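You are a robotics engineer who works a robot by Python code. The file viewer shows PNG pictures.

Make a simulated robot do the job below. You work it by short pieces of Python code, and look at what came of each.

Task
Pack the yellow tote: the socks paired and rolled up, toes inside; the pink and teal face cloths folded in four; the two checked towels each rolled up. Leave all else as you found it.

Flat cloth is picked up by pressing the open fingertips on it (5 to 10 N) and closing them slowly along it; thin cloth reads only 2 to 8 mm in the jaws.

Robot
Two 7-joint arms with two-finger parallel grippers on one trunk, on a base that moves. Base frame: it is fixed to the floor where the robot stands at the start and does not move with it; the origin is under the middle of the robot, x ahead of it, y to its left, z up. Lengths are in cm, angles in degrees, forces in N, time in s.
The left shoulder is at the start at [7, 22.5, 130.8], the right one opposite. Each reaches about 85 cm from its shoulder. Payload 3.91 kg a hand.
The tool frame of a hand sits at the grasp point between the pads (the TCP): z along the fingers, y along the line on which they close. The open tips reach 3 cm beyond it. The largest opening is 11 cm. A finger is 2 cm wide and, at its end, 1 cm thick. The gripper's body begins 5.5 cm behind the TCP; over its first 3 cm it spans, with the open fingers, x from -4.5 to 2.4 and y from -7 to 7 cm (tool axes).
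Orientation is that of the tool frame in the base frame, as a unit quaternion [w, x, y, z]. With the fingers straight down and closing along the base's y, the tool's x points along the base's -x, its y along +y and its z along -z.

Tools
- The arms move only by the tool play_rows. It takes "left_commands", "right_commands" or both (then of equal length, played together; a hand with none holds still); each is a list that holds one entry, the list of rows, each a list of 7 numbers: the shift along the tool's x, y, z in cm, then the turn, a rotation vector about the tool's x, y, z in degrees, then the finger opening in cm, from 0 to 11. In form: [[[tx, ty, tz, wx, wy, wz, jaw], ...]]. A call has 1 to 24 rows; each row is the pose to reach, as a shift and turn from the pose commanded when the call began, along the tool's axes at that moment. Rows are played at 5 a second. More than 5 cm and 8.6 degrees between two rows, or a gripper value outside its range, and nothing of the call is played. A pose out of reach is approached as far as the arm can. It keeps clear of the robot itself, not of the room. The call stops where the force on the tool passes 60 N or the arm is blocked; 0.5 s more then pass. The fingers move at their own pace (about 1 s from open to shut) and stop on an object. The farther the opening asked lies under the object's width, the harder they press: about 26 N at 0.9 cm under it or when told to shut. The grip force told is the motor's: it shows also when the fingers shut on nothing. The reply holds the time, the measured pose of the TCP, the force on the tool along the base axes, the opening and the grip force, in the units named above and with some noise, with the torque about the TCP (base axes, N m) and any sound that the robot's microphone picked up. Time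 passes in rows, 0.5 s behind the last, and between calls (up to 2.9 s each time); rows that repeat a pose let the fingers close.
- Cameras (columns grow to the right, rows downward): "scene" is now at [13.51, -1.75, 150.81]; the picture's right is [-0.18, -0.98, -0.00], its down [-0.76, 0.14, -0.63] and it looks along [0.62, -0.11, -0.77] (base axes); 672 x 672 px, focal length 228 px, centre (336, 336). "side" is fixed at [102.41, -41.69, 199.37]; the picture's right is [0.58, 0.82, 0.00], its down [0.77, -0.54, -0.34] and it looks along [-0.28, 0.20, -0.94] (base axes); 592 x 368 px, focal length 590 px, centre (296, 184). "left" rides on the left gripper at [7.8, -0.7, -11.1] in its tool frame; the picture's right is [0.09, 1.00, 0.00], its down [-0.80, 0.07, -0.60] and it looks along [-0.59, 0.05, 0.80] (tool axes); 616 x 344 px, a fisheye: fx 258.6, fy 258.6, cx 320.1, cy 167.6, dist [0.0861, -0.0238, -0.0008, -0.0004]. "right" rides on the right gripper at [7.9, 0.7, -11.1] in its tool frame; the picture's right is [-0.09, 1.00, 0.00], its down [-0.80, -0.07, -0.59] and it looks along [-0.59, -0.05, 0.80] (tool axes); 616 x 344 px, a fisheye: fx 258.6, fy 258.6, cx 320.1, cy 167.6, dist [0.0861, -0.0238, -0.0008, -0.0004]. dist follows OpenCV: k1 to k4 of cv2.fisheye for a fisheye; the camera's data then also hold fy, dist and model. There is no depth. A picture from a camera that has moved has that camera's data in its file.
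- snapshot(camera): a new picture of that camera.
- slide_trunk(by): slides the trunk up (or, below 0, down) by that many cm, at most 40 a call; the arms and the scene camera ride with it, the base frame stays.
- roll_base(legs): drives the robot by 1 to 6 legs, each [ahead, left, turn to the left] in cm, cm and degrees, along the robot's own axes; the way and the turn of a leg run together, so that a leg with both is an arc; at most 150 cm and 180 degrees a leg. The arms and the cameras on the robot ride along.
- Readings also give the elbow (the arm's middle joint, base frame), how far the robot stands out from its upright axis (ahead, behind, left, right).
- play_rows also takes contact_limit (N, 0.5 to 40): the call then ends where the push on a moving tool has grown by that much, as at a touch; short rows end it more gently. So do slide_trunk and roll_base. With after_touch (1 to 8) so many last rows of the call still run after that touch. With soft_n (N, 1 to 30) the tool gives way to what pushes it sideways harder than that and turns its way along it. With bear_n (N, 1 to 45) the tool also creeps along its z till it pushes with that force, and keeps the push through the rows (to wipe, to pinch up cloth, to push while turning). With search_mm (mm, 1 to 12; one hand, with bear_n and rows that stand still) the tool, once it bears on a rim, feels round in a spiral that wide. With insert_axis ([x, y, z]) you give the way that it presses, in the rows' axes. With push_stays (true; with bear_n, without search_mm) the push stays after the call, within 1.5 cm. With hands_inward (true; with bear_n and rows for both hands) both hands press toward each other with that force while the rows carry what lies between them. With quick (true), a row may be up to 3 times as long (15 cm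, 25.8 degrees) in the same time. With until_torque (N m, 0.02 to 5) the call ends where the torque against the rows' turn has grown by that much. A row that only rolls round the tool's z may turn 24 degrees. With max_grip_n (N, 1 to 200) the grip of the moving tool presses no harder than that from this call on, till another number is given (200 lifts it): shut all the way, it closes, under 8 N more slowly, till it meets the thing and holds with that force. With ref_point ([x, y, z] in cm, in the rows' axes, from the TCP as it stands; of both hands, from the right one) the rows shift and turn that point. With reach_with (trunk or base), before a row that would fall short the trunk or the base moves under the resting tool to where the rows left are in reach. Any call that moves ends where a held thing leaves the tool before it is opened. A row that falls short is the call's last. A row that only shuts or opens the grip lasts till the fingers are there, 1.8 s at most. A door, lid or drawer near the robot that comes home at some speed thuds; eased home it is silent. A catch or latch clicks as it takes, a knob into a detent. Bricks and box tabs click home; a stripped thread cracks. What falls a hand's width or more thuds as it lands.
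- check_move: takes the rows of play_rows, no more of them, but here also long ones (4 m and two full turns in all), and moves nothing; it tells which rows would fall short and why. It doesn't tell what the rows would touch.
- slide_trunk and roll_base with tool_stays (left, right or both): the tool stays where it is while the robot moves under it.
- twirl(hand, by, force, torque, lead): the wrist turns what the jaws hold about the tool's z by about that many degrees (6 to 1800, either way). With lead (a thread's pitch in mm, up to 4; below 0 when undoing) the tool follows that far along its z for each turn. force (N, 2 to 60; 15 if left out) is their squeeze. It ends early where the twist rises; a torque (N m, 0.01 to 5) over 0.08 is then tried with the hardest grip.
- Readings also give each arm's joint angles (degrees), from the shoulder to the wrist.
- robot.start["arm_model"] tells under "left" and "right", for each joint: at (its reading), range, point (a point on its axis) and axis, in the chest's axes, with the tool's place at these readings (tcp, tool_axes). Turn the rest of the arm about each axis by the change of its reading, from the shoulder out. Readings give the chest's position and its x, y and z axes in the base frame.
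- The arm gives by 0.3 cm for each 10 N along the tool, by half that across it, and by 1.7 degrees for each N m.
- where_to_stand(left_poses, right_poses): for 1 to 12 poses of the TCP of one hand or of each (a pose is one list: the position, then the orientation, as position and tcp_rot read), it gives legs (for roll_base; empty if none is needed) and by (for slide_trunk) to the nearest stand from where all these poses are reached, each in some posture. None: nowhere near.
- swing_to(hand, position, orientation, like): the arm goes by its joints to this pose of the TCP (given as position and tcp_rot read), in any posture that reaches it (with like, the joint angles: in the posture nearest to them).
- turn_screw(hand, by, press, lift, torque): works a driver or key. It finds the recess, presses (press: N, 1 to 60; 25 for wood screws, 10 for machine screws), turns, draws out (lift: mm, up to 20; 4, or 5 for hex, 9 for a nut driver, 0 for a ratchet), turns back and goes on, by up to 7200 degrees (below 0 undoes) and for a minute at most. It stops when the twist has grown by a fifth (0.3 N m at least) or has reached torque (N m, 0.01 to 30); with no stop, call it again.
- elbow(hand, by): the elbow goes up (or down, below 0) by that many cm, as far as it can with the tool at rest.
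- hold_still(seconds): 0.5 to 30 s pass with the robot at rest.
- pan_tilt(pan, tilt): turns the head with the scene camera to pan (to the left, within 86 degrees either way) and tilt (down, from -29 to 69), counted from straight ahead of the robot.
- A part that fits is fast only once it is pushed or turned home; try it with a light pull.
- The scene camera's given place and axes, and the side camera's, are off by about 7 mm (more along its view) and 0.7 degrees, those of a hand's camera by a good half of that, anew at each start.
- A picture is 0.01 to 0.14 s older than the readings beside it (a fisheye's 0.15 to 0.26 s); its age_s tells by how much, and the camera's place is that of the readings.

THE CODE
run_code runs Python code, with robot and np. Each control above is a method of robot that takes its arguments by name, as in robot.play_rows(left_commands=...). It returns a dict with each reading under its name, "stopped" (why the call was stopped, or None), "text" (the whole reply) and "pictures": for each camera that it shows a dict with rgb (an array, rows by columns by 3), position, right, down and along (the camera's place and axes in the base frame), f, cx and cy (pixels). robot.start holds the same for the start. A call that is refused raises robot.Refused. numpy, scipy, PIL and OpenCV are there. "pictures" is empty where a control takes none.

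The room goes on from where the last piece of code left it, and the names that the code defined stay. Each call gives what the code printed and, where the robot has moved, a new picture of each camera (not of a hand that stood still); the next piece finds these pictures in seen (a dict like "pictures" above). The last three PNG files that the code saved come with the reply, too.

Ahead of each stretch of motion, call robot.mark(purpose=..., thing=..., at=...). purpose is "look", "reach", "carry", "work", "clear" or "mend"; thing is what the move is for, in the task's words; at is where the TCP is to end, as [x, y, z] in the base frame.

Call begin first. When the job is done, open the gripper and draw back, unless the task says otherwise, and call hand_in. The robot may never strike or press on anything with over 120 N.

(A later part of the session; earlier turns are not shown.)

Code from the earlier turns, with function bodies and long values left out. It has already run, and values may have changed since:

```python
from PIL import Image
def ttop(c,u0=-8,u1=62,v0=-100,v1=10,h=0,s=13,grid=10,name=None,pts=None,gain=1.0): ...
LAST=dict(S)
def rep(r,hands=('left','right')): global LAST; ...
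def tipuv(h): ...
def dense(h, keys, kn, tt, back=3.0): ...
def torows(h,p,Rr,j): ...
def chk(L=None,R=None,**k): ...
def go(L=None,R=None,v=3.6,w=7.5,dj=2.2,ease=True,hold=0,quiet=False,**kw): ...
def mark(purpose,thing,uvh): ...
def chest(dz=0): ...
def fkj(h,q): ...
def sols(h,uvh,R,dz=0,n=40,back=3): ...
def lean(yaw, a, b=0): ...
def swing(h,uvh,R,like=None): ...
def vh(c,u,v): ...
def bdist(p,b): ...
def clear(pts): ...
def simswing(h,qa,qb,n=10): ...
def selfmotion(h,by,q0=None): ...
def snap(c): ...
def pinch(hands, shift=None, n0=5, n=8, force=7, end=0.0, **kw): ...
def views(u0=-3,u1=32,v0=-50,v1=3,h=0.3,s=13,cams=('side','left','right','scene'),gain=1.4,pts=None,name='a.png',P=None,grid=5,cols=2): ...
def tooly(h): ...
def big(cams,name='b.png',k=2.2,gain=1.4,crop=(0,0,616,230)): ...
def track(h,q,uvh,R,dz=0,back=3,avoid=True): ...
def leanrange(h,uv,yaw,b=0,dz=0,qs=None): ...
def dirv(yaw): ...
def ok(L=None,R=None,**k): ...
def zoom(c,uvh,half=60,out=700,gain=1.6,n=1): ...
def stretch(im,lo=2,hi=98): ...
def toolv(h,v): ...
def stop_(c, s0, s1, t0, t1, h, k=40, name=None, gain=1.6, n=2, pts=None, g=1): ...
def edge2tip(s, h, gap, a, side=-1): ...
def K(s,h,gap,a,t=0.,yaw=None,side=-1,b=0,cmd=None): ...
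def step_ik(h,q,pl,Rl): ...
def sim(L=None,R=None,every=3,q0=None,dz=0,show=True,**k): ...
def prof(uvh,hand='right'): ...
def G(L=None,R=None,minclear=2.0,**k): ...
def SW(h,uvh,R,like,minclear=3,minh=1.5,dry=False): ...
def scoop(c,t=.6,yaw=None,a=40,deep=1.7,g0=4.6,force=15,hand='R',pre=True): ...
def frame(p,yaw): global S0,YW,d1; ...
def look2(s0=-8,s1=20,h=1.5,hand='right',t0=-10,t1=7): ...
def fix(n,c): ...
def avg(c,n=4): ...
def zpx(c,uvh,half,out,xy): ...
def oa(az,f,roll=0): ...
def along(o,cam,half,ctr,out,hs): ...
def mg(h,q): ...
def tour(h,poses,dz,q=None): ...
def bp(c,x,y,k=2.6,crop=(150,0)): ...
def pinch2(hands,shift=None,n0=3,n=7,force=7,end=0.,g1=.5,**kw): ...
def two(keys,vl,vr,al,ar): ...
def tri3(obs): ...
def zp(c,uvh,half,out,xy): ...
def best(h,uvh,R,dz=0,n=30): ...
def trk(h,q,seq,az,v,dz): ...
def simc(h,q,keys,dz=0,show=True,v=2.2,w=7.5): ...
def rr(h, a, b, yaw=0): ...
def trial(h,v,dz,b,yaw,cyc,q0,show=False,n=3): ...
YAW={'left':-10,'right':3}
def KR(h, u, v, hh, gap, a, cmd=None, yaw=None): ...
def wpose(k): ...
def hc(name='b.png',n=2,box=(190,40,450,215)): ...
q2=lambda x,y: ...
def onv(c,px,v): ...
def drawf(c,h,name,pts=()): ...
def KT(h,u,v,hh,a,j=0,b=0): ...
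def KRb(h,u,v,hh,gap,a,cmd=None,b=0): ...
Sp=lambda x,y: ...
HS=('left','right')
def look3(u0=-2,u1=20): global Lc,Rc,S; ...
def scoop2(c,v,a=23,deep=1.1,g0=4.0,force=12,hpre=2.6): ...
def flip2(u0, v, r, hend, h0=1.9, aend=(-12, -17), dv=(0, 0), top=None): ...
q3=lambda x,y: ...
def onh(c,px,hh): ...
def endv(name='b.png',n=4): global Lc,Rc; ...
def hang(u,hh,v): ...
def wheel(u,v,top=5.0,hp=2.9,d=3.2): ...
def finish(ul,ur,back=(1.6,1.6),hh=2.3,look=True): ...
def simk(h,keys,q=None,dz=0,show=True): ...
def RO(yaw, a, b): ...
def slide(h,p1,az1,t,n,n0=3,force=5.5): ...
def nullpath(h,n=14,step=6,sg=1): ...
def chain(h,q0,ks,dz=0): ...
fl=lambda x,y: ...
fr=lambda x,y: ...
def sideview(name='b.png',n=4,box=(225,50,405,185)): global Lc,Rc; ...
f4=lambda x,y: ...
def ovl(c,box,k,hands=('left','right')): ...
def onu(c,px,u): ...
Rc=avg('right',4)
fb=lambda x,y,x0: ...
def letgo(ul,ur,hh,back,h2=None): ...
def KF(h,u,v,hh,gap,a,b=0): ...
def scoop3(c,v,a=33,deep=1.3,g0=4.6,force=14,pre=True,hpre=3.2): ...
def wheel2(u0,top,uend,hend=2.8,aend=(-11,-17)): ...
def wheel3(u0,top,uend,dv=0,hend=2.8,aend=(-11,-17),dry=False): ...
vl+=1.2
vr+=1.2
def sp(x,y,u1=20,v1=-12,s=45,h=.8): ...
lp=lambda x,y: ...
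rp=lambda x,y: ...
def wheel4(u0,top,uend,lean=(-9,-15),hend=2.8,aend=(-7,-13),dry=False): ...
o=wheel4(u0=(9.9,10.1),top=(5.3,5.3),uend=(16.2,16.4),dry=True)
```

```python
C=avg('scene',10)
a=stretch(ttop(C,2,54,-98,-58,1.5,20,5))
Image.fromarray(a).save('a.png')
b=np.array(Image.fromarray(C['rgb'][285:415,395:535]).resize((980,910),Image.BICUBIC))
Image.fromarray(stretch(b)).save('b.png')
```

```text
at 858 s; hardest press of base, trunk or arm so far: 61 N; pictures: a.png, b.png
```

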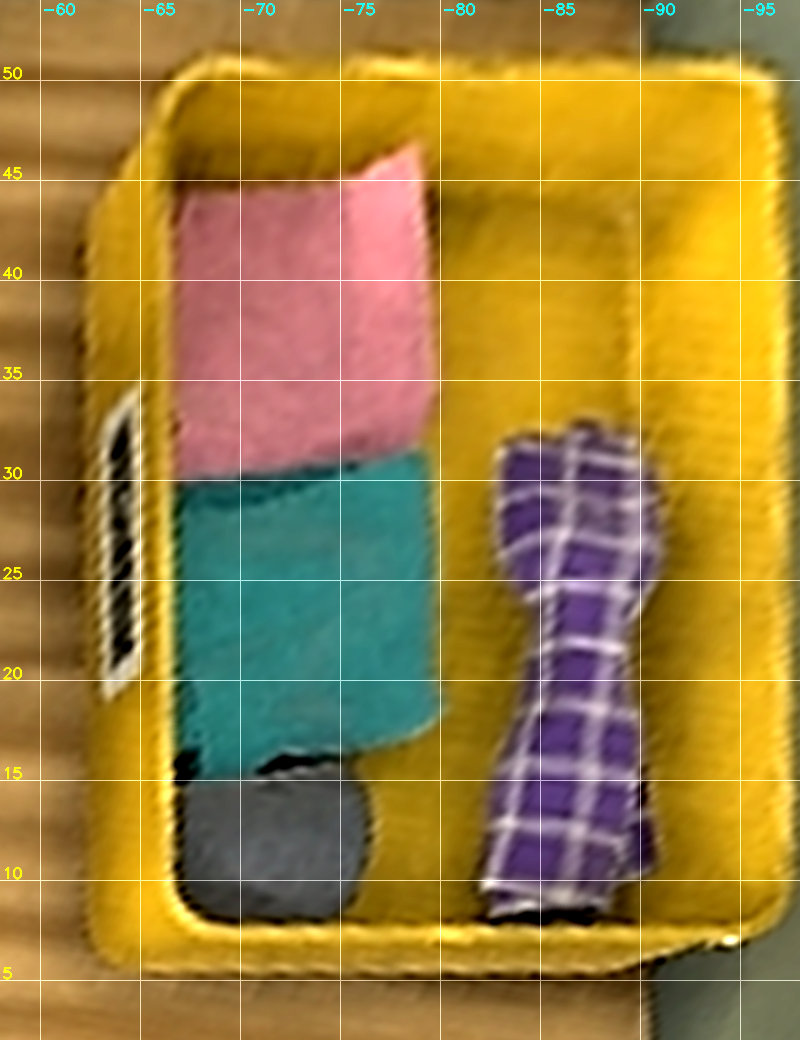

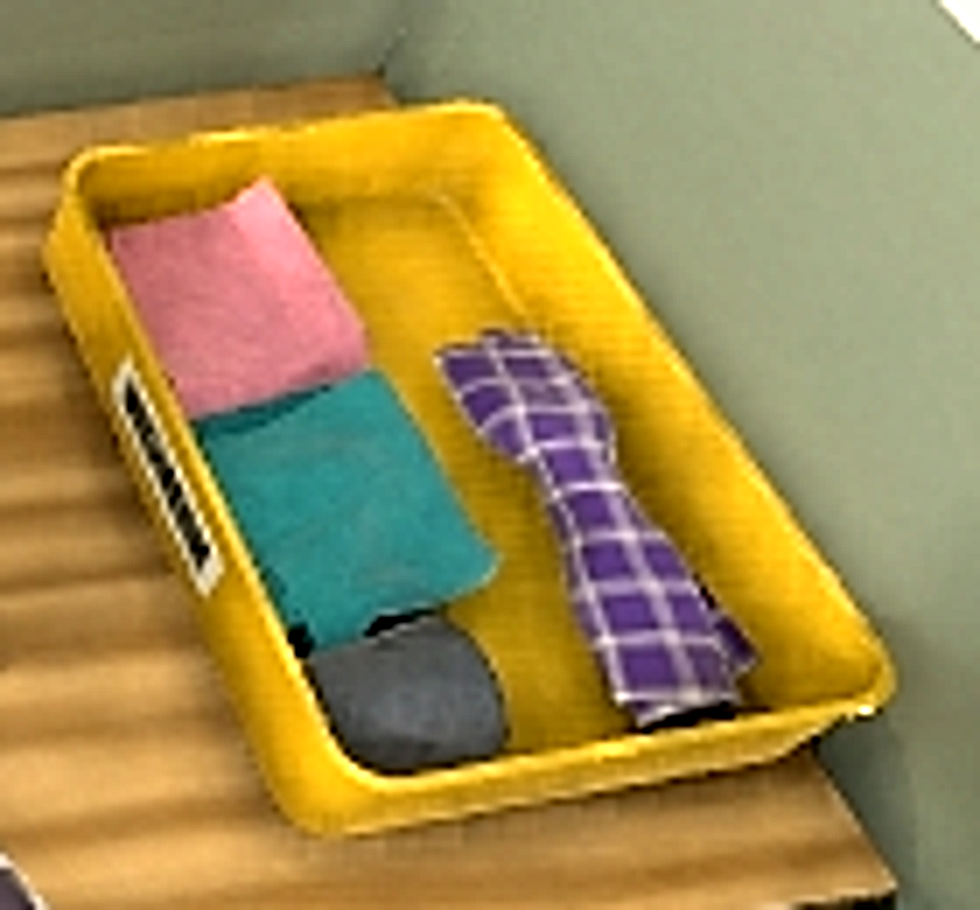

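```python
L=[KRb('left',16.2,vl,2.55,2.2,-5,None,-2.5),KRb('left',16.7,vl,2.4,2.8,0,None,-1.5),KRb('left',15.8,vl+.5,6.2,3.4,6,None,-1),KT('left',10,-6,13,14,4.0,0)]
R=[KRb('right',16.5,vr,2.45,2.0,-10,None,0),KRb('right',17.2,vr,2.3,2.7,-3,None,0),KRb('right',16.2,vr,6.2,3.6,2,None,0),((14.6,-25.2,7.0),RO(0,0,8),9.4)]
print(YAW,ok(L,R,v=2.4))
o=sim(L,R,v=2.4,every=2)
```

```text
{'left': -10, 'right': 3} 12 rows: every row is in reach
l 0 err 0.0 [ 11  -7 -30  69  27 -88 -97] elb [-12.  -4.  32.] (14.0, 'table', 4)
l 2 err 0.0 [  6  -5 -29  76  27 -81 -97] elb [-15.  -4.  31.] (14.5, 'Lshelf', 3)
l 4 err 0.0 [  2   0 -33  90  30 -84 -97] elb [-17.  -1.  30.] (13.4, 'Lshelf', 3)
l 6 err 0.0 [ -5   6 -33 103  31 -85 -98] elb [-21.   2.  30.] (11.8, 'Lshelf', 3)
l 8 err 0.0 [ -12    9  -28  113   31  -85 -102] elb [-24.   4.  31.] (10.6, 'Lshelf', 3)
l 10 err 0.0 [ -21    7  -20  119   28  -83 -108] elb [-29.   3.  32.] (10.1, 'Lshelf', 4)
l 11 err 0.0 [ -23    6  -18  121   28  -82 -109] elb [-30.   3.  32.] (10.2, 'Lshelf', 4)
left worst (10.1, 'Lshelf', 4)
r 0 err 0.0 [ 10  -5 -15  70  10 -93 -87] elb [-13. -42.  31.] (13.5, 'table', 4)
r 2 err 0.0 [  4  -3 -18  80  11 -85 -86] elb [-15. -43.  31.] (14.8, 'table', 4)
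r 4 err 0.0 [  1  -2 -18  89  12 -88 -86] elb [-17. -43.  31.] (17.9, 'table', 4)
r 6 err 2.0 [  1  -2  -8  88 -38 -88 -46] elb [-17. -44.  31.] (17.9, 'table', 4)
r 8 err 1.8 [  4  -3  -7  85 -59 -86 -24] elb [-16. -43.  31.] (17.9, 'table', 4)
r 10 err 0.1 [  6  -3 -12  82 -67 -84 -11] elb [-14. -43.  31.] (18.3, 'table', 4)
r 11 err 0.0 [  7  -3 -13  82 -66 -83 -10] elb [-14. -43.  31.] (18.3, 'table', 4)
right worst (13.5, 'table', 4)
at 858 s; hardest press of base, trunk or arm so far: 61 N; pictures: scene, side
```

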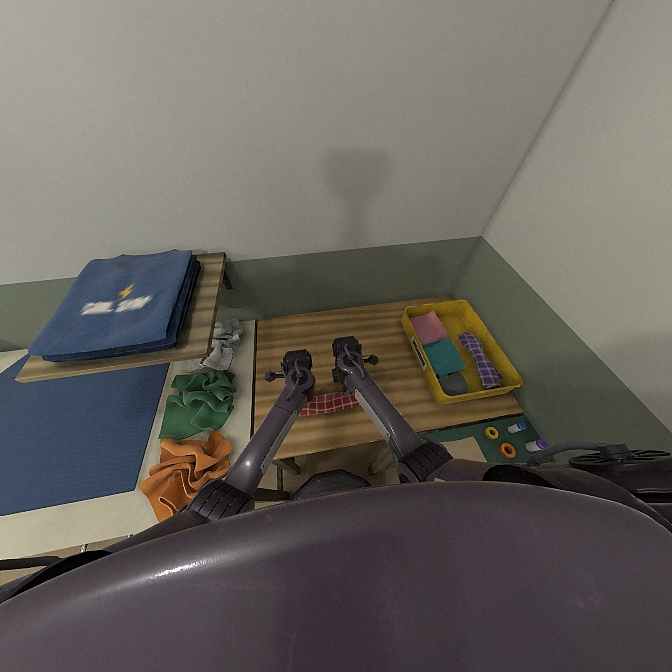

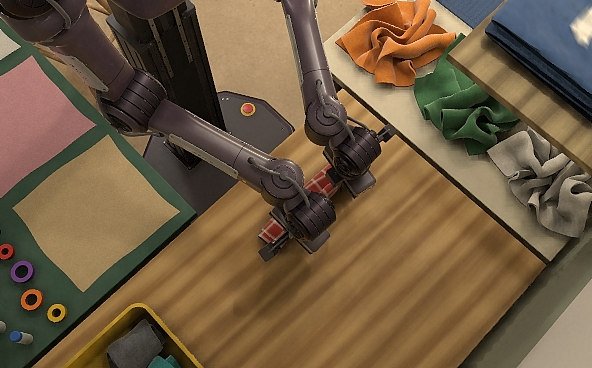

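```python
for b in (14,18):
    R=[KRb('right',16.5,vr,2.45,2.0,-10,None,0),KRb('right',17.2,vr,2.3,2.7,-3,None,1),KRb('right',16.2,vr+.5,6.2,3.6,2,None,5),((14.6,-25.2,7.0),RO(0,0,b),9.4),((14.6,-25.2,.4),RO(0,0,b),9.4),((14.6,-26,9),RO(-3,0,b),9.4),((17,-40,15),RO(-20,0,b),2),((19,-58,16),RO(-52,0,b),2),((21.5,-76,15),RO(-83,0,b),2),((21.5,-81,9),RO(-90,0,b),2),((21.5,-81,1),RO(-90,0,b),2)]
    print(b);o=sim(None,R,v=2.6,every=3)
```

```text
14
r 0 err 0.0 [ 10  -5 -15  70  11 -93 -87] elb [-13. -42.  31.] (13.5, 'table', 4)
r 3 err 0.0 [  0  -5 -10  89  -5 -87 -77] elb [-18. -42.  31.] (17.7, 'table', 4)
r 6 err 0.0 [  5  -5  -7  83 -69 -79 -13] elb [-15. -42.  31.] (18.0, 'table', 4)
r 9 err 0.0 [  8   4 -21  73 -52 -65 -19] elb [-14. -46.  31.] (11.7, 'table', 4)
r 12 err 0.0 [  7  -4  -7  83 -81 -79   1] elb [-14. -43.  31.] (19.4, 'table', 4)
r 15 err 2.6 [  2  -4   2  96 -84 -80   4] elb [-17. -43.  31.] (21.4, 'Rshelf', 0)
r 18 err 3.8 [  0  -4  13 100 -84 -81   2] elb [-18. -43.  31.] (21.0, 'Rshelf', 0)
r 21 err 4.1 [  2  -4  25 100 -84 -81   2] elb [-17. -44.  31.] (20.9, 'Rshelf', 0)
r 24 err 0.0 [   4   -9   25  104   17 -100  -86] elb [-16. -41.  31.] (20.1, 'tote', 4)
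r 27 err 0.0 [ 10  -5  33  98  21 -98 -83] elb [-13. -43.  31.] (19.4, 'tote', 4)
r 30 err 0.0 [ 18   2  40  87  24 -94 -79] elb [ -9. -47.  32.] (15.2, 'Rwall', 3)
r 33 err 0.0 [ 25   9  46  73  25 -87 -76] elb [ -6. -51.  34.] (8.7, 'Rwall', 3)
r 36 err 0.0 [ 30  12  55  55  21 -73 -75] elb [ -4. -53.  36.] (6.0, 'Rwall', 3)
r 39 err 0.0 [ 33  17  59  37  16 -60 -74] elb [ -4. -55.  37.] (4.4, 'tote', 4)
right worst (4.4, 'tote', 4)
18
r 0 err 0.0 [ 10  -5 -15  70  11 -93 -87] elb [-13. -42.  31.] (13.5, 'table', 4)
r 3 err 0.0 [  0  -5 -11  89  -4 -87 -78] elb [-18. -42.  31.] (17.7, 'table', 4)
r 6 err 0.0 [  5  -4  -5  82 -73 -76 -12] elb [-15. -42.  31.] (17.7, 'table', 4)
r 9 err 0.0 [  6   3 -16  73 -54 -62 -22] elb [-14. -46.  31.] (11.4, 'table', 4)
r 12 err 0.0 [  6  -3  -5  84 -81 -75  -1] elb [-15. -43.  31.] (19.1, 'table', 4)
r 15 err 2.5 [  1  -3   4  96 -84 -76   2] elb [-17. -43.  31.] (21.1, 'Rshelf', 0)
r 18 err 3.8 [ -1  -3  15 101 -84 -76   1] elb [-18. -44.  30.] (20.8, 'Rshelf', 1)
r 21 err 4.1 [  1  -3  26 101 -84 -76   1] elb [-17. -44.  30.] (20.5, 'tote', 4)
r 24 err 0.0 [   5  -10   25  104   33 -100 -102] elb [-15. -40.  31.] (19.6, 'tote', 4)
r 27 err 0.0 [ 12  -6  35  97  36 -97 -99] elb [-12. -43.  32.] (19.0, 'tote', 4)
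r 30 err 0.0 [ 20  -1  42  87  38 -92 -96] elb [ -8. -46.  33.] (14.8, 'Rwall', 3)
r 33 err 0.0 [ 29   6  51  73  38 -84 -93] elb [ -4. -49.  35.] (8.6, 'Rwall', 3)
r 36 err 0.0 [ 34   9  63  56  30 -69 -91] elb [ -2. -51.  37.] (6.0, 'Rwall', 3)
r 39 err 0.0 [ 36  14  70  39  22 -57 -89] elb [ -2. -54.  38.] (4.1, 'tote', 4)
right worst (4.1, 'tote', 4)
at 858 s; hardest press of base, trunk or arm so far: 61 N; pictures: none, as the robot has not moved
```

```python
for b,a in ((0,0),(0,8),(3,8)):
    R=[KRb('right',16.5,vr,2.45,2.0,-10,None,0),KRb('right',17.2,vr,2.3,2.7,-3,None,0),KRb('right',16.2,vr+.5,6.2,3.6,a*.8+2,None,0),((14.6,-25.2,7.0),RO(0,a,b),9.4),((14.6,-25.2,.4),RO(0,a,b),9.4),((14.6,-26,9),RO(-3,a,b),9.4),((17,-40,15),RO(-20,a+4,b+2),2),((19,-58,16),RO(-52,a+4,b+4),2),((21.5,-76,15),RO(-83,a+2,8),2),((21.5,-81,9),RO(-90,8,8),2),((21.5,-81,1),RO(-90,8,8),2)]
    print(b,a);o=sim(None,R,v=2.6,every=3)
```

```text
0 0
r 0 err 0.0 [ 10  -5 -15  70  11 -93 -87] elb [-13. -42.  31.] (13.5, 'table', 4)
r 3 err 0.0 [  2  -1 -20  87  13 -88 -85] elb [-17. -44.  31.] (17.7, 'table', 4)
r 6 err 0.0 [  3  -2 -32  87  18 -90 -77] elb [-17. -43.  31.] (18.5, 'table', 4)
r 9 err 0.0 [  4  -3 -29  76   2 -81 -63] elb [-16. -42.  31.] (12.4, 'table', 4)
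r 12 err 0.0 [  2  -1 -30  89   4 -92 -62] elb [-17. -43.  31.] (19.0, 'table', 4)
r 15 err 0.0 [ -1   1 -24 101   5 -98 -62] elb [-18. -45.  30.] (19.7, 'Rshelf', 1)
r 18 err 0.0 [ -3   2 -13 107   6 -99 -66] elb [-19. -45.  30.] (18.7, 'Rshelf', 1)
r 21 err 0.0 [  -3    1   -1  108    9 -100  -68] elb [-19. -45.  30.] (18.7, 'Rshelf', 1)
r 24 err 0.0 [  -1    1   10  105   12 -100  -68] elb [-18. -46.  30.] (18.6, 'Rshelf', 1)
r 27 err 0.0 [  5   3  20  99  15 -99 -68] elb [-15. -47.  31.] (18.4, 'Rshelf', 1)
r 30 err 0.0 [ 12   6  29  90  17 -96 -67] elb [-12. -49.  32.] (18.3, 'Rshelf', 1)
r 33 err 0.0 [ 20  11  37  76  20 -92 -65] elb [ -8. -52.  34.] (11.7, 'Rwall', 3)
r 36 err 0.0 [ 23  14  39  62  20 -76 -62] elb [ -7. -53.  34.] (9.1, 'Rwall', 3)
r 39 err 0.0 [ 27  15  43  44  16 -62 -60] elb [ -5. -54.  36.] (5.7, 'tote', 4)
r 40 err 0.0 [ 28  16  43  40  15 -59 -60] elb [ -5. -55.  36.] (4.6, 'tote', 4)
right worst (4.6, 'tote', 4)
0 8
r 0 err 0.0 [ 10  -5 -15  70  11 -93 -87] elb [-13. -42.  31.] (13.5, 'table', 4)
r 3 err 0.0 [ -1   1 -22  90  14 -82 -85] elb [-18. -44.  30.] (17.3, 'table', 4)
r 6 err 0.0 [  0   3 -36  92  22 -83 -76] elb [-18. -45.  30.] (18.3, 'table', 4)
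r 9 err 0.0 [ -1  -1 -35  82  20 -74 -75] elb [-18. -43.  30.] (12.7, 'table', 4)
r 12 err 0.0 [  0   3 -38  92  24 -84 -74] elb [-18. -45.  30.] (18.4, 'table', 4)
r 15 err 0.0 [  0   9 -36 104  28 -92 -72] elb [-18. -48.  31.] (16.2, 'Rshelf', 1)
r 18 err 0.0 [ -4  11 -25 110  29 -92 -76] elb [-20. -50.  31.] (14.5, 'Rshelf', 1)
r 21 err 0.0 [ -7   9 -13 111  31 -92 -78] elb [-21. -49.  31.] (14.6, 'Rshelf', 1)
r 24 err 0.0 [ -5   8  -2 109  34 -93 -78] elb [-20. -49.  31.] (15.1, 'Rshelf', 1)
r 27 err 0.0 [  0   7   9 102  36 -93 -78] elb [-18. -49.  31.] (15.7, 'Rshelf', 1)
r 30 err 0.0 [  8   8  20  92  37 -90 -78] elb [-14. -49.  31.] (16.6, 'Rshelf', 1)
r 33 err 0.0 [ 17  10  29  79  37 -86 -76] elb [ -9. -51.  33.] (14.5, 'Rwall', 4)
r 36 err 0.0 [ 26  12  40  61  32 -74 -74] elb [ -6. -52.  35.] (9.2, 'Rwall', 3)
r 39 err 0.0 [ 30  14  47  42  24 -59 -71] elb [ -4. -53.  36.] (5.7, 'tote', 4)
r 40 err 0.0 [ 31  15  47  39  23 -57 -70] elb [ -4. -54.  37.] (4.6, 'tote', 4)
right worst (4.6, 'tote', 4)
3 8
r 0 err 0.0 [ 10  -5 -15  70  11 -93 -87] elb [-13. -42.  31.] (13.5, 'table', 4)
r 3 err 0.0 [ -1   1 -22  90  14 -82 -85] elb [-18. -44.  30.] (17.3, 'table', 4)
r 6 err 0.0 [ -3   1 -31  94  19 -82 -78] elb [-20. -44.  30.] (18.3, 'table', 4)
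r 9 err 0.0 [ -3  -2 -31  83  14 -73 -73] elb [-19. -43.  30.] (12.6, 'table', 4)
r 12 err 0.0 [ -3   2 -33  94  17 -82 -72] elb [-19. -45.  30.] (18.4, 'table', 4)
r 15 err 0.0 [ -4   6 -30 106  20 -89 -71] elb [-20. -47.  30.] (17.2, 'Rshelf', 1)
r 18 err 0.0 [ -8   6 -18 112  21 -90 -75] elb [-22. -47.  31.] (16.6, 'Rshelf', 1)
r 21 err 0.0 [ -9   3  -6 113  22 -90 -77] elb [-22. -46.  31.] (17.3, 'Rshelf', 1)
r 24 err 0.0 [ -6   2   5 110  25 -91 -77] elb [-21. -46.  30.] (17.8, 'Rshelf', 1)
r 27 err 0.0 [ -1   3  15 104  28 -91 -76] elb [-18. -47.  30.] (17.7, 'Rshelf', 1)
r 30 err 0.0 [  7   6  23  94  30 -90 -73] elb [-14. -49.  31.] (17.3, 'Rshelf', 1)
r 33 err 0.0 [ 16  10  30  80  31 -86 -70] elb [-10. -51.  33.] (14.5, 'Rwall', 4)
r 36 err 0.0 [ 24  13  39  61  27 -75 -69] elb [ -6. -53.  35.] (9.1, 'Rwall', 3)
r 39 err 0.0 [ 29  15  45  43  21 -60 -66] elb [ -5. -54.  36.] (5.7, 'tote', 4)
r 40 err 0.0 [ 30  16  46  39  20 -58 -66] elb [ -4. -54.  36.] (4.6, 'tote', 4)
right worst (4.6, 'tote', 4)
at 858 s; hardest press of base, trunk or arm so far: 61 N; pictures: none, as the robot has not moved
```

```python
L=[KRb('left',16.2,vl,2.55,2.2,-5,None,-2.5),KRb('left',16.7,vl,2.4,2.8,0,None,-1.5),KRb('left',15.8,vl+.8,6.4,3.4,6,None,-1),KT('left',10,-6,13,14,4.0,0)]
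R=[KRb('right',16.5,vr,2.45,2.0,-10,None,0),KRb('right',17.2,vr,2.3,2.7,-3,None,0),KRb('right',16.2,vr+.5,6.4,3.6,1,None,0),((14.6,-25.4,7.5),RO(0,0,0),9.4)]
mark('clear','red checked towel: let go of the finished roll',(14.6,-25.4,7.5))
G(L[:2],R[:2],v=.9,dj=.8,quiet=True,ease=False)
G(L[2:],R[2:],v=2.6)
look3(4,26)
```

```text
t=862.4 stopped=None
 left tip [ 9.94 -5.94 12.95] gap 3.89 F [1.0, -1.4, 1.2] q [ -23    6  -19  121   32  -82 -114] elb [-30.   3.  32.]
 right tip [ 14.52 -25.46   7.55] gap 9.37 F [-1.0, -0.4, -2.4] q [  3  -1 -35  88  26 -92 -81] elb [-17. -43.  31.]
 >> left joints allow a turn about the tool's z of: [160.0, -120.0] | right joints allow a turn about the tool's z of: [90.0, -180.0] | hardest press of base, trunk or arm so far: 61 N | stops so far: 4
at 862 s; hardest press of base, trunk or arm so far: 61 N; pictures: scene, right, left, side, b.png, a.png
```

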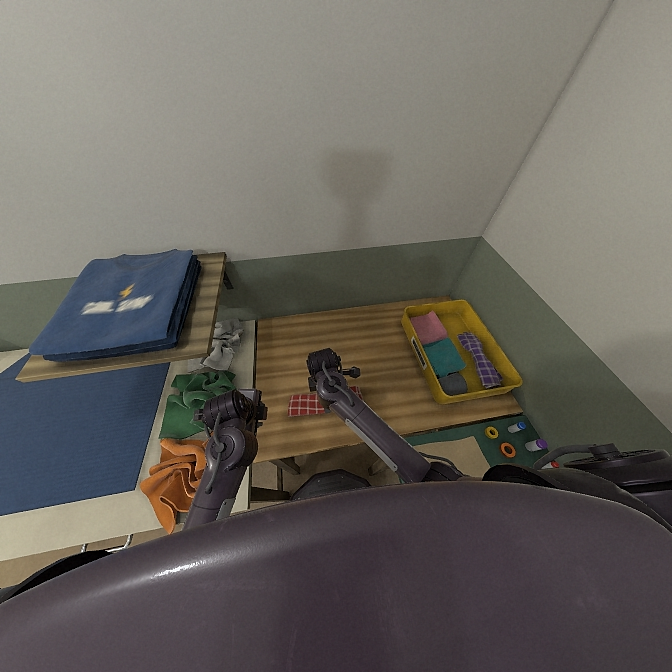

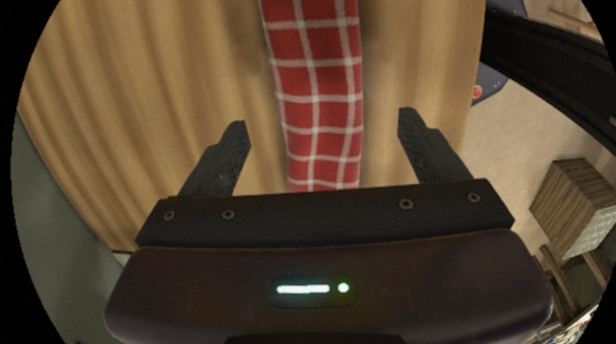

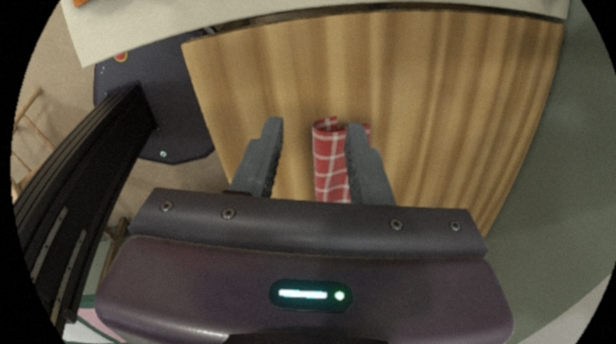

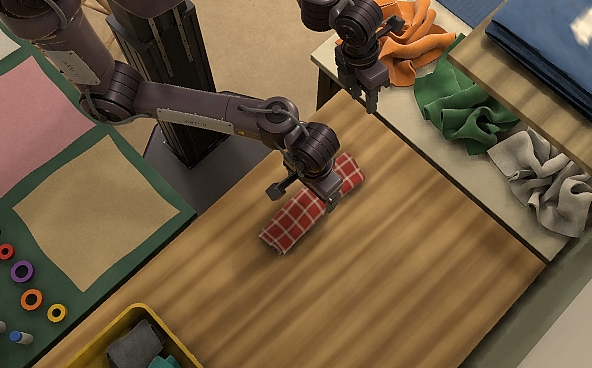

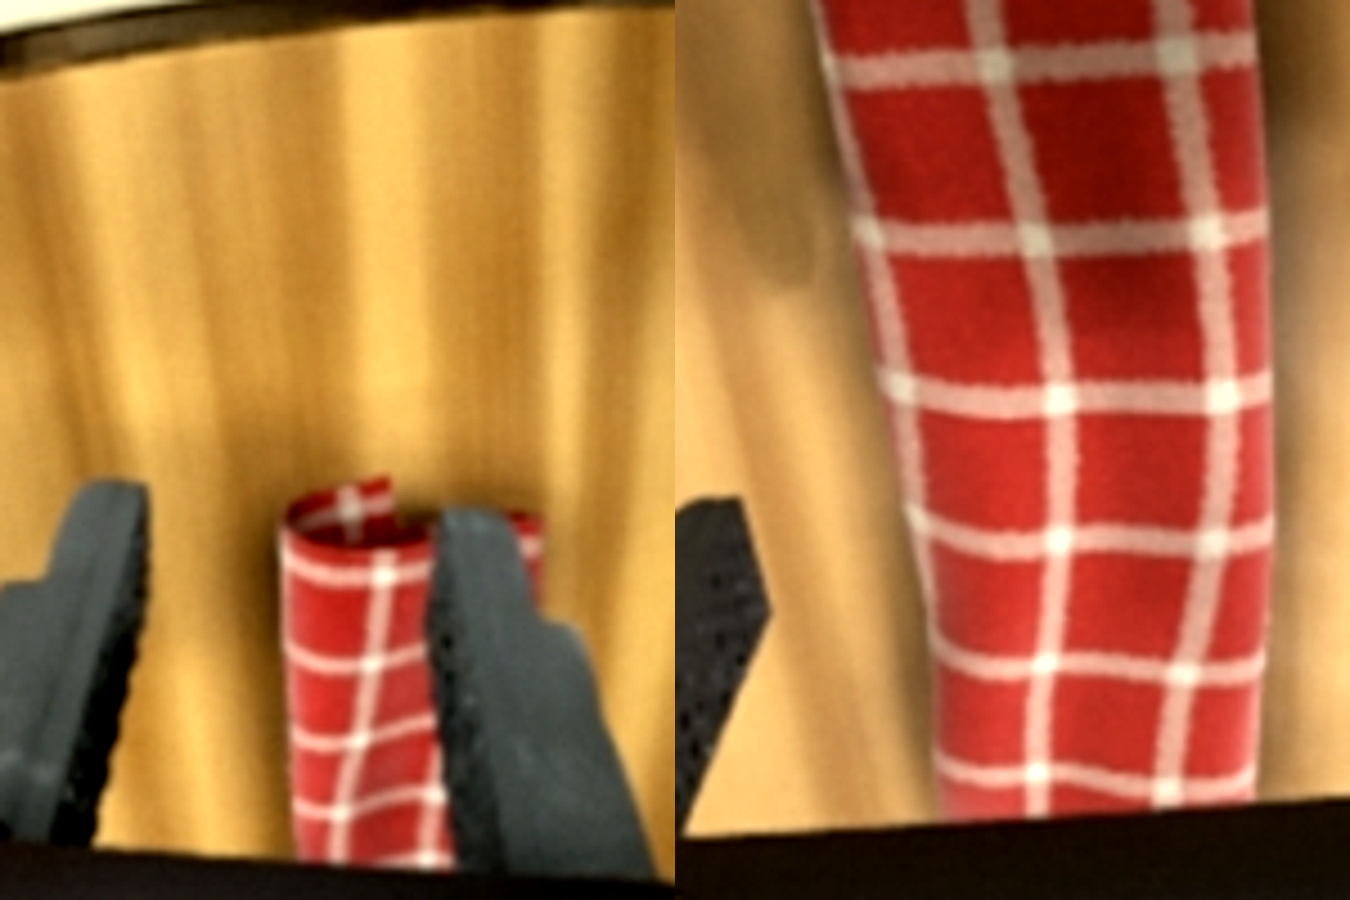

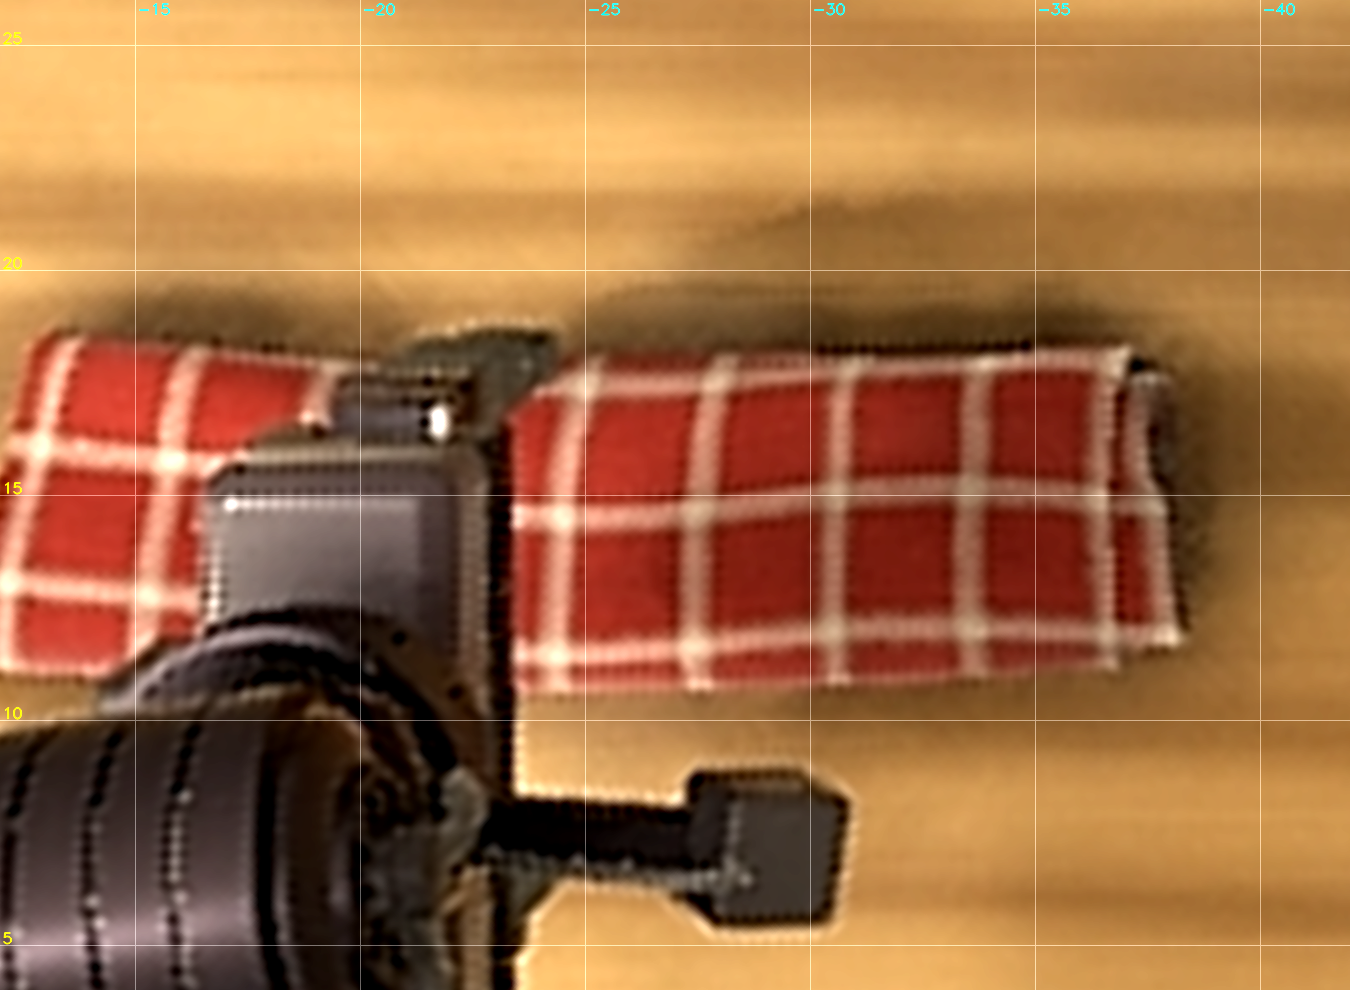

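```python
print([onh(Rc,(x/4.5+230,y/4.5+10),1.0) for x,y in [(918-675,520),(1272-675,520),(880-675,385),(1272-675,385)]])
mark('reach','red checked towel roll',(14.45,-25.2,.25))
G(None,[((14.45,-25.2,.25),RO(0,0,0),9.2)],v=2.4,quiet=True)
r=go(None,[((14.45,-25.2,.25),RO(0,0,0),4.2)],dj=.9,ease=False,max_grip_n=6)
look3(4,26)
```

```text
[array([ 17.86, -23.09,   1.  ]), array([ 10.84, -22.53,   1.  ]), array([ 18.15, -25.99,   1.  ]), array([ 10.85, -25.39,   1.  ])]
t=868.4 stopped=None
 right tip [ 14.44 -25.19   0.32] gap 4.03 F [-0.9, -0.3, -1.4] q [  2  -7 -30  74  27 -79 -87] elb [-17. -40.  31.]
 >> right joints allow a turn about the tool's z of: [0.0, -250.0] | hardest press of base, trunk or arm so far: 61 N | stops so far: 4
at 868 s; hardest press of base, trunk or arm so far: 61 N; pictures: scene, right, side, b.png, a.png
```

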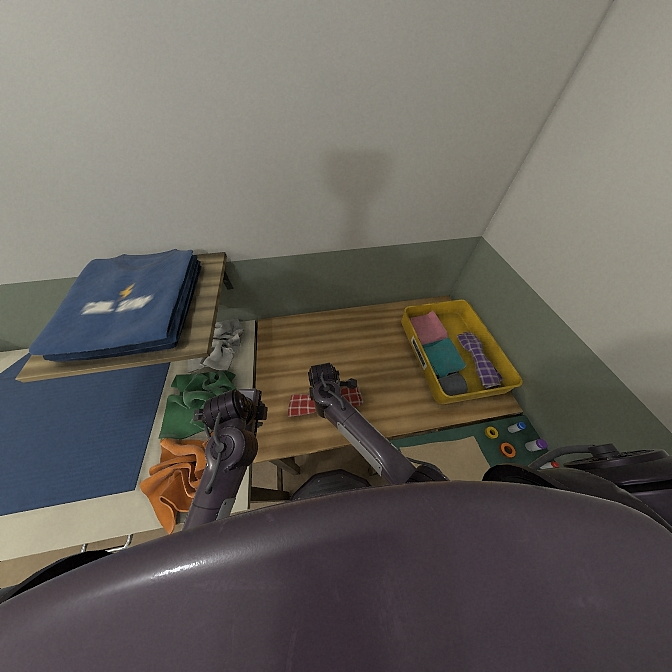

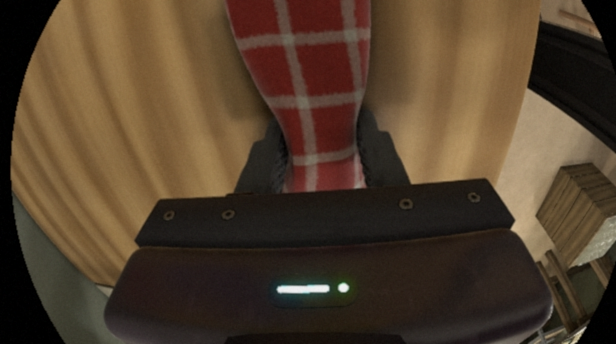

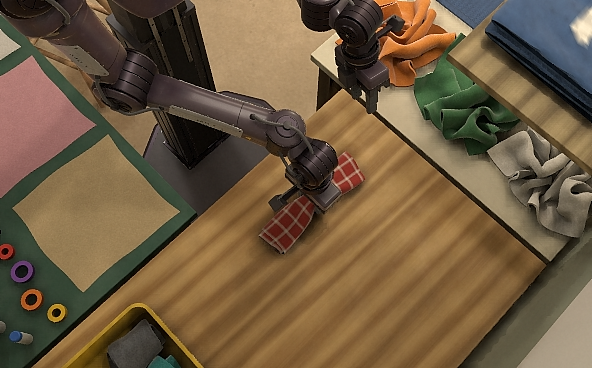

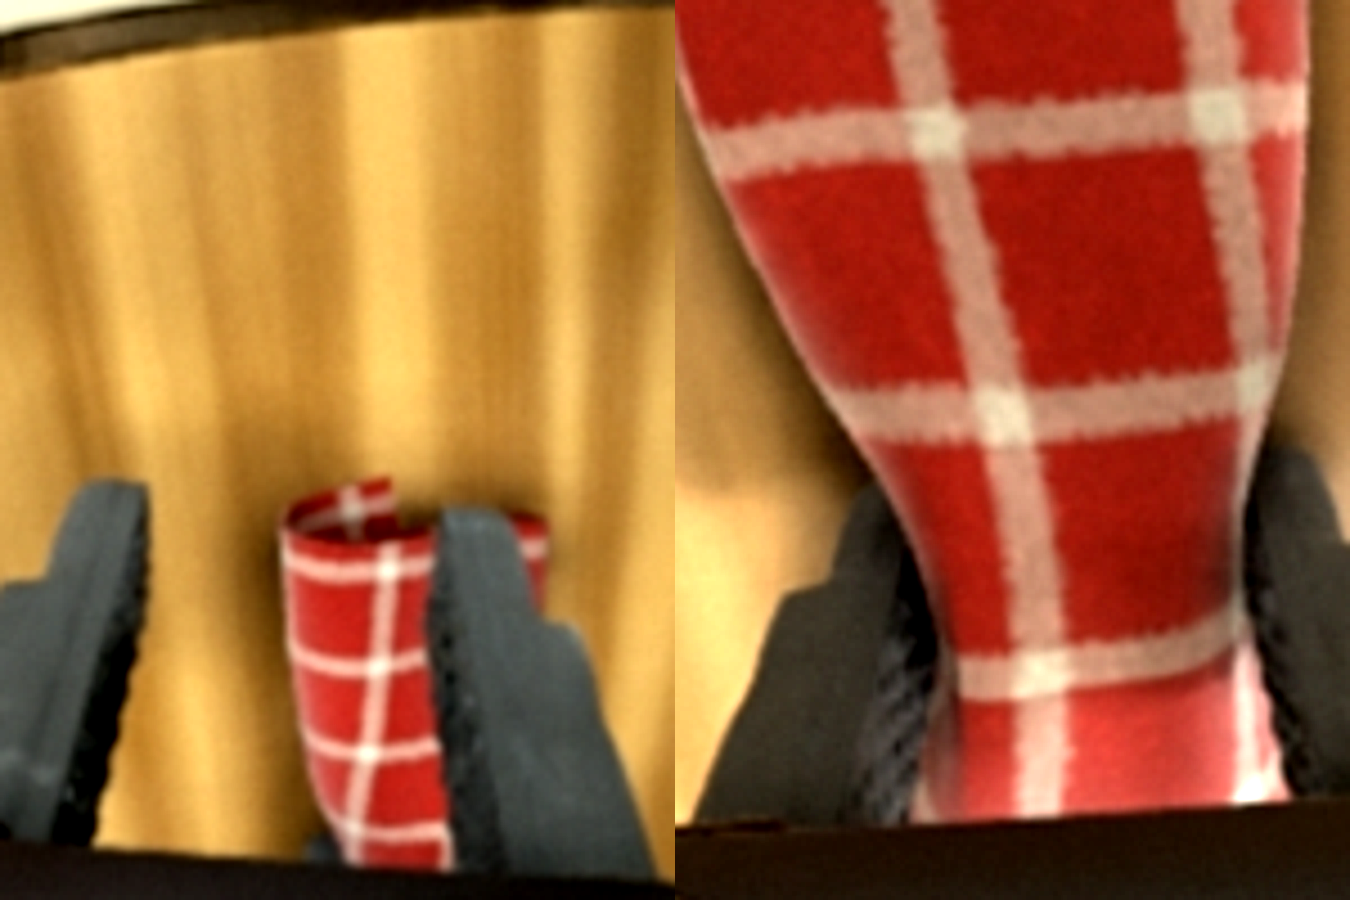

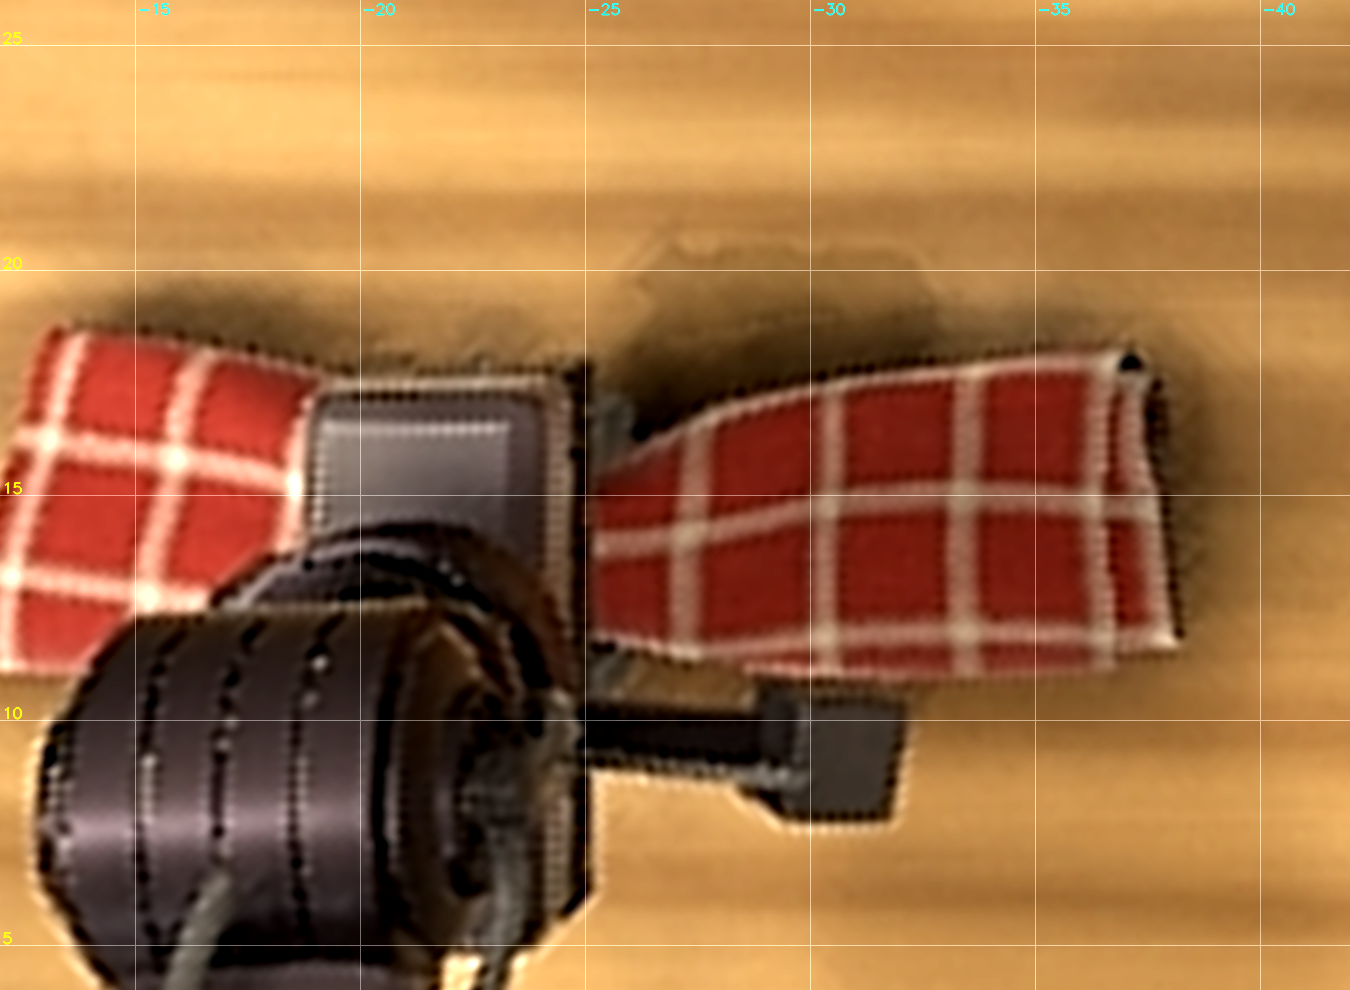

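```python
r=go(None,[((14.45,-25.2,.25),RO(0,0,0),0)],dj=2.2,ease=False,hold=2,max_grip_n=4)
print(LAST['right_grip_force'])
look3(4,26)
```

```text
t=869.9 stopped=None
 right tip [ 14.4  -25.25   0.21] gap 2.78 F [-0.7, -0.2, 0.0] q [  2  -7 -30  74  28 -78 -86] elb [-17. -40.  31.]
 >> right joints allow a turn about the tool's z of: [0.0, -250.0] | hardest press of base, trunk or arm so far: 61 N | stops so far: 4
0.6
at 870 s; hardest press of base, trunk or arm so far: 61 N; pictures: scene, right, side, b.png, a.png
```

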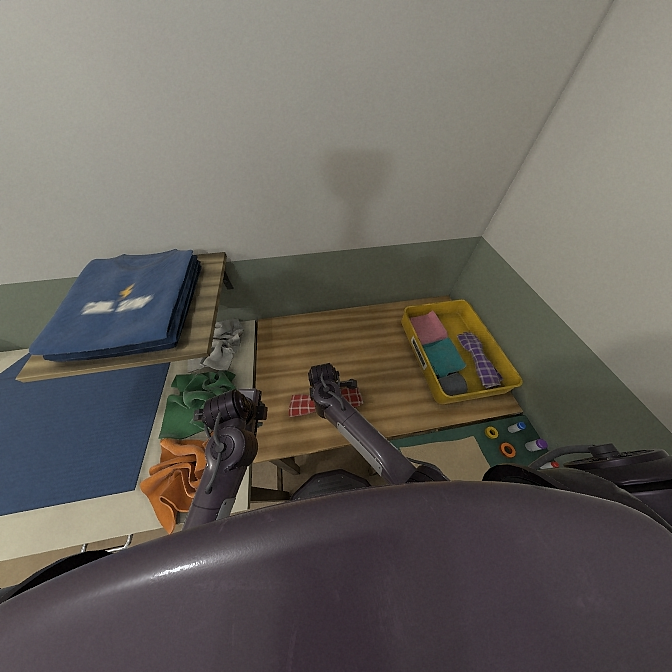

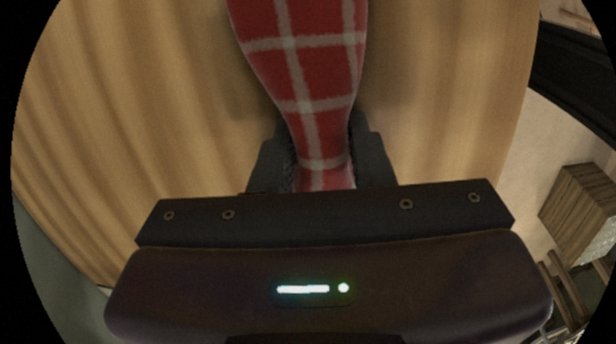

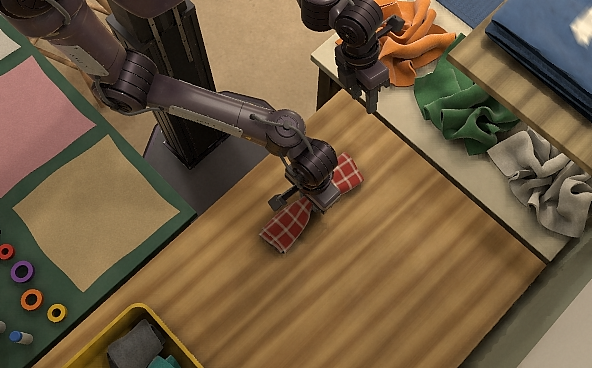

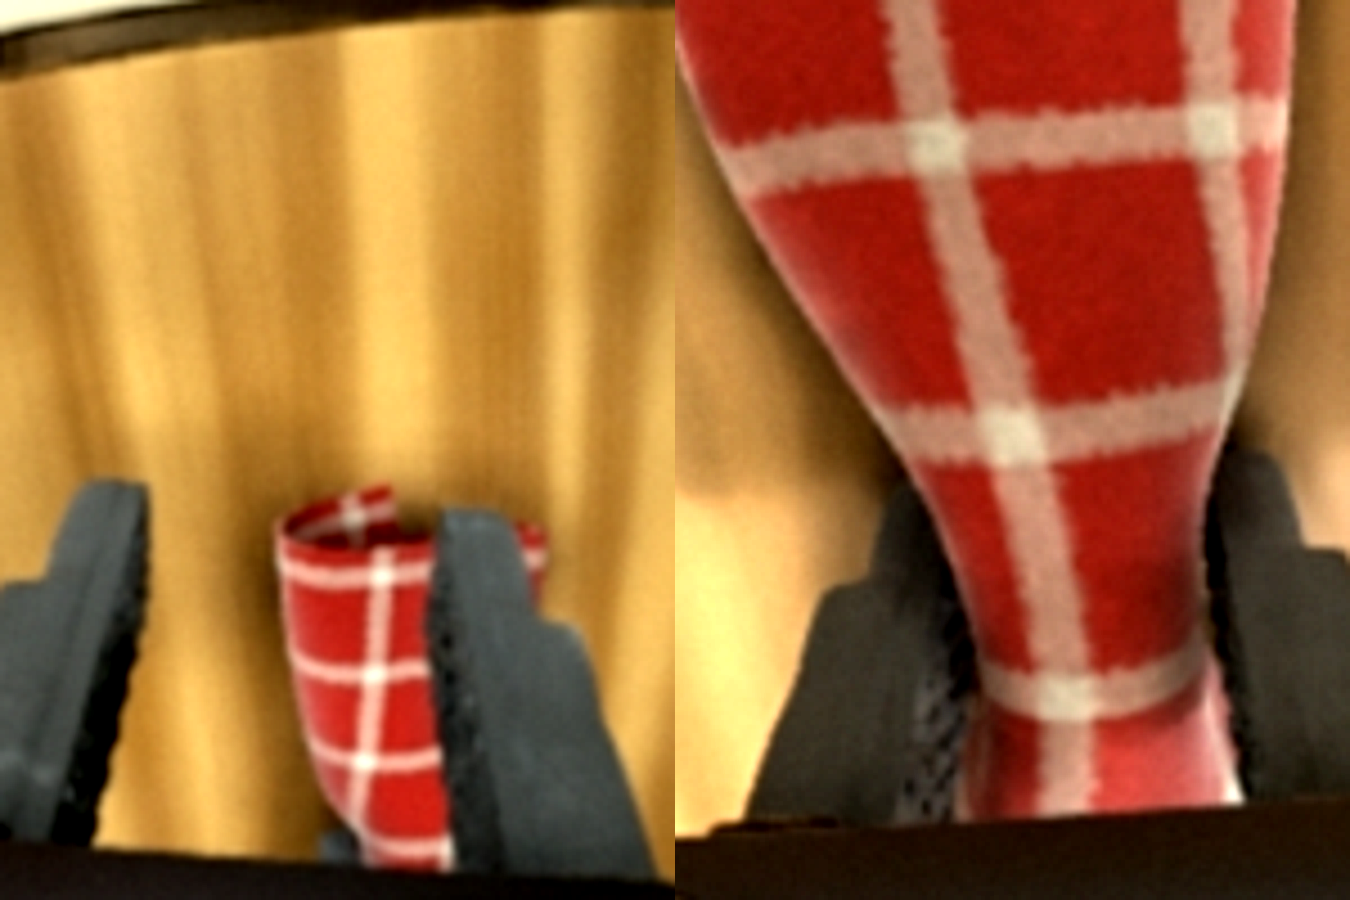

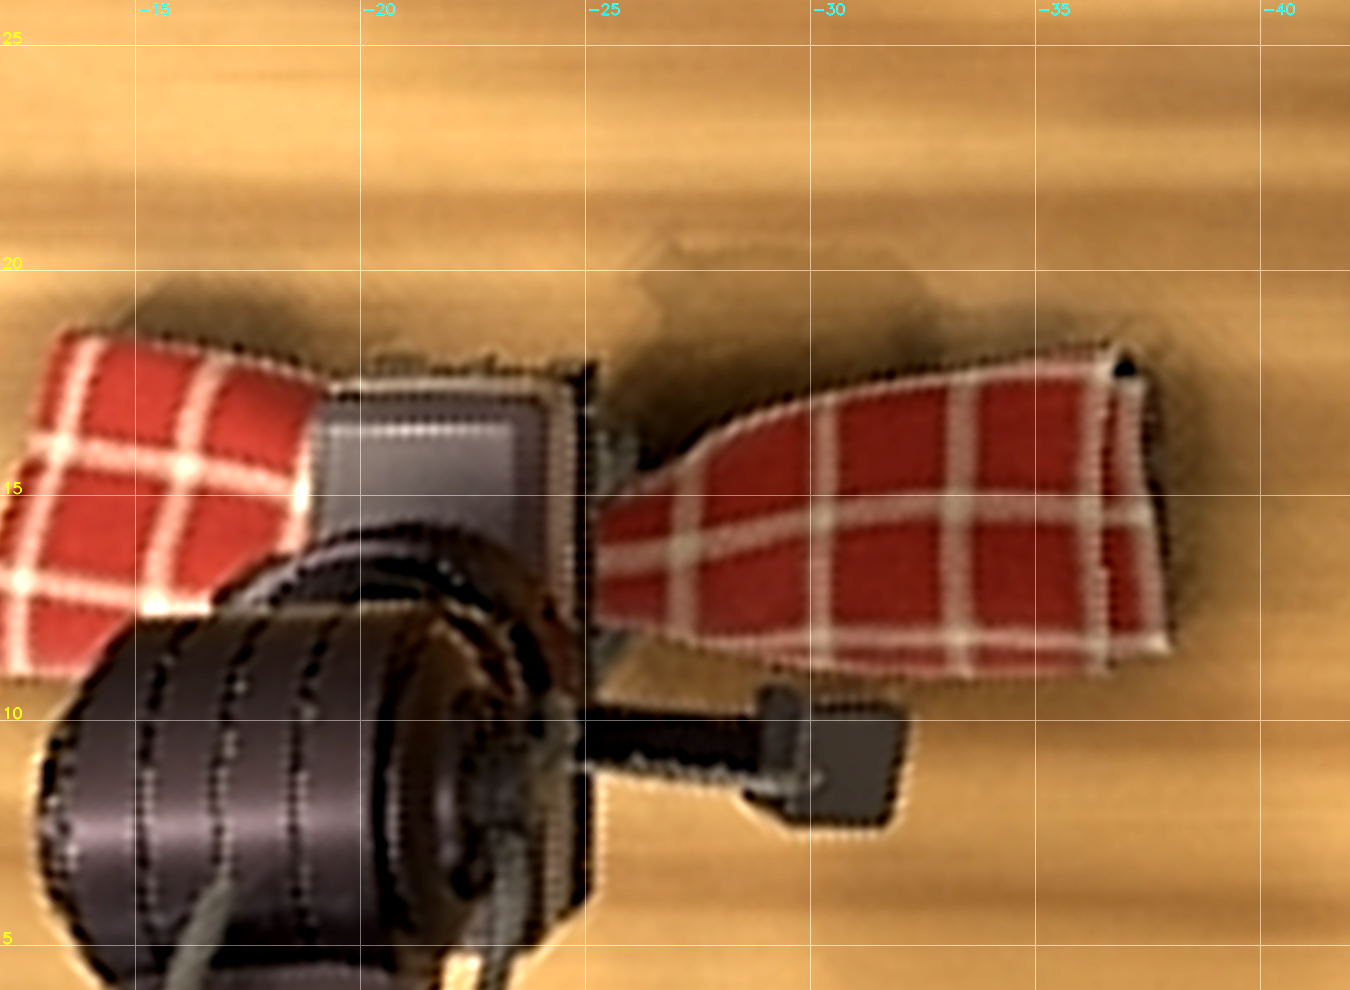

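```python
r=rep(robot.hold_still(seconds=1.0),('right',));print(LAST['right_grip_force'])
```

```text
t=870.9 stopped=None
 right tip [ 14.46 -25.21   0.22] gap 2.12 F [-0.8, -0.8, 0.3] q [  2  -8 -29  74  27 -78 -86] elb [-17. -40.  31.]
 >> hardest press of base, trunk or arm so far: 61 N | stops so far: 4
3.1
at 871 s; hardest press of base, trunk or arm so far: 61 N; pictures: scene, right, side
```

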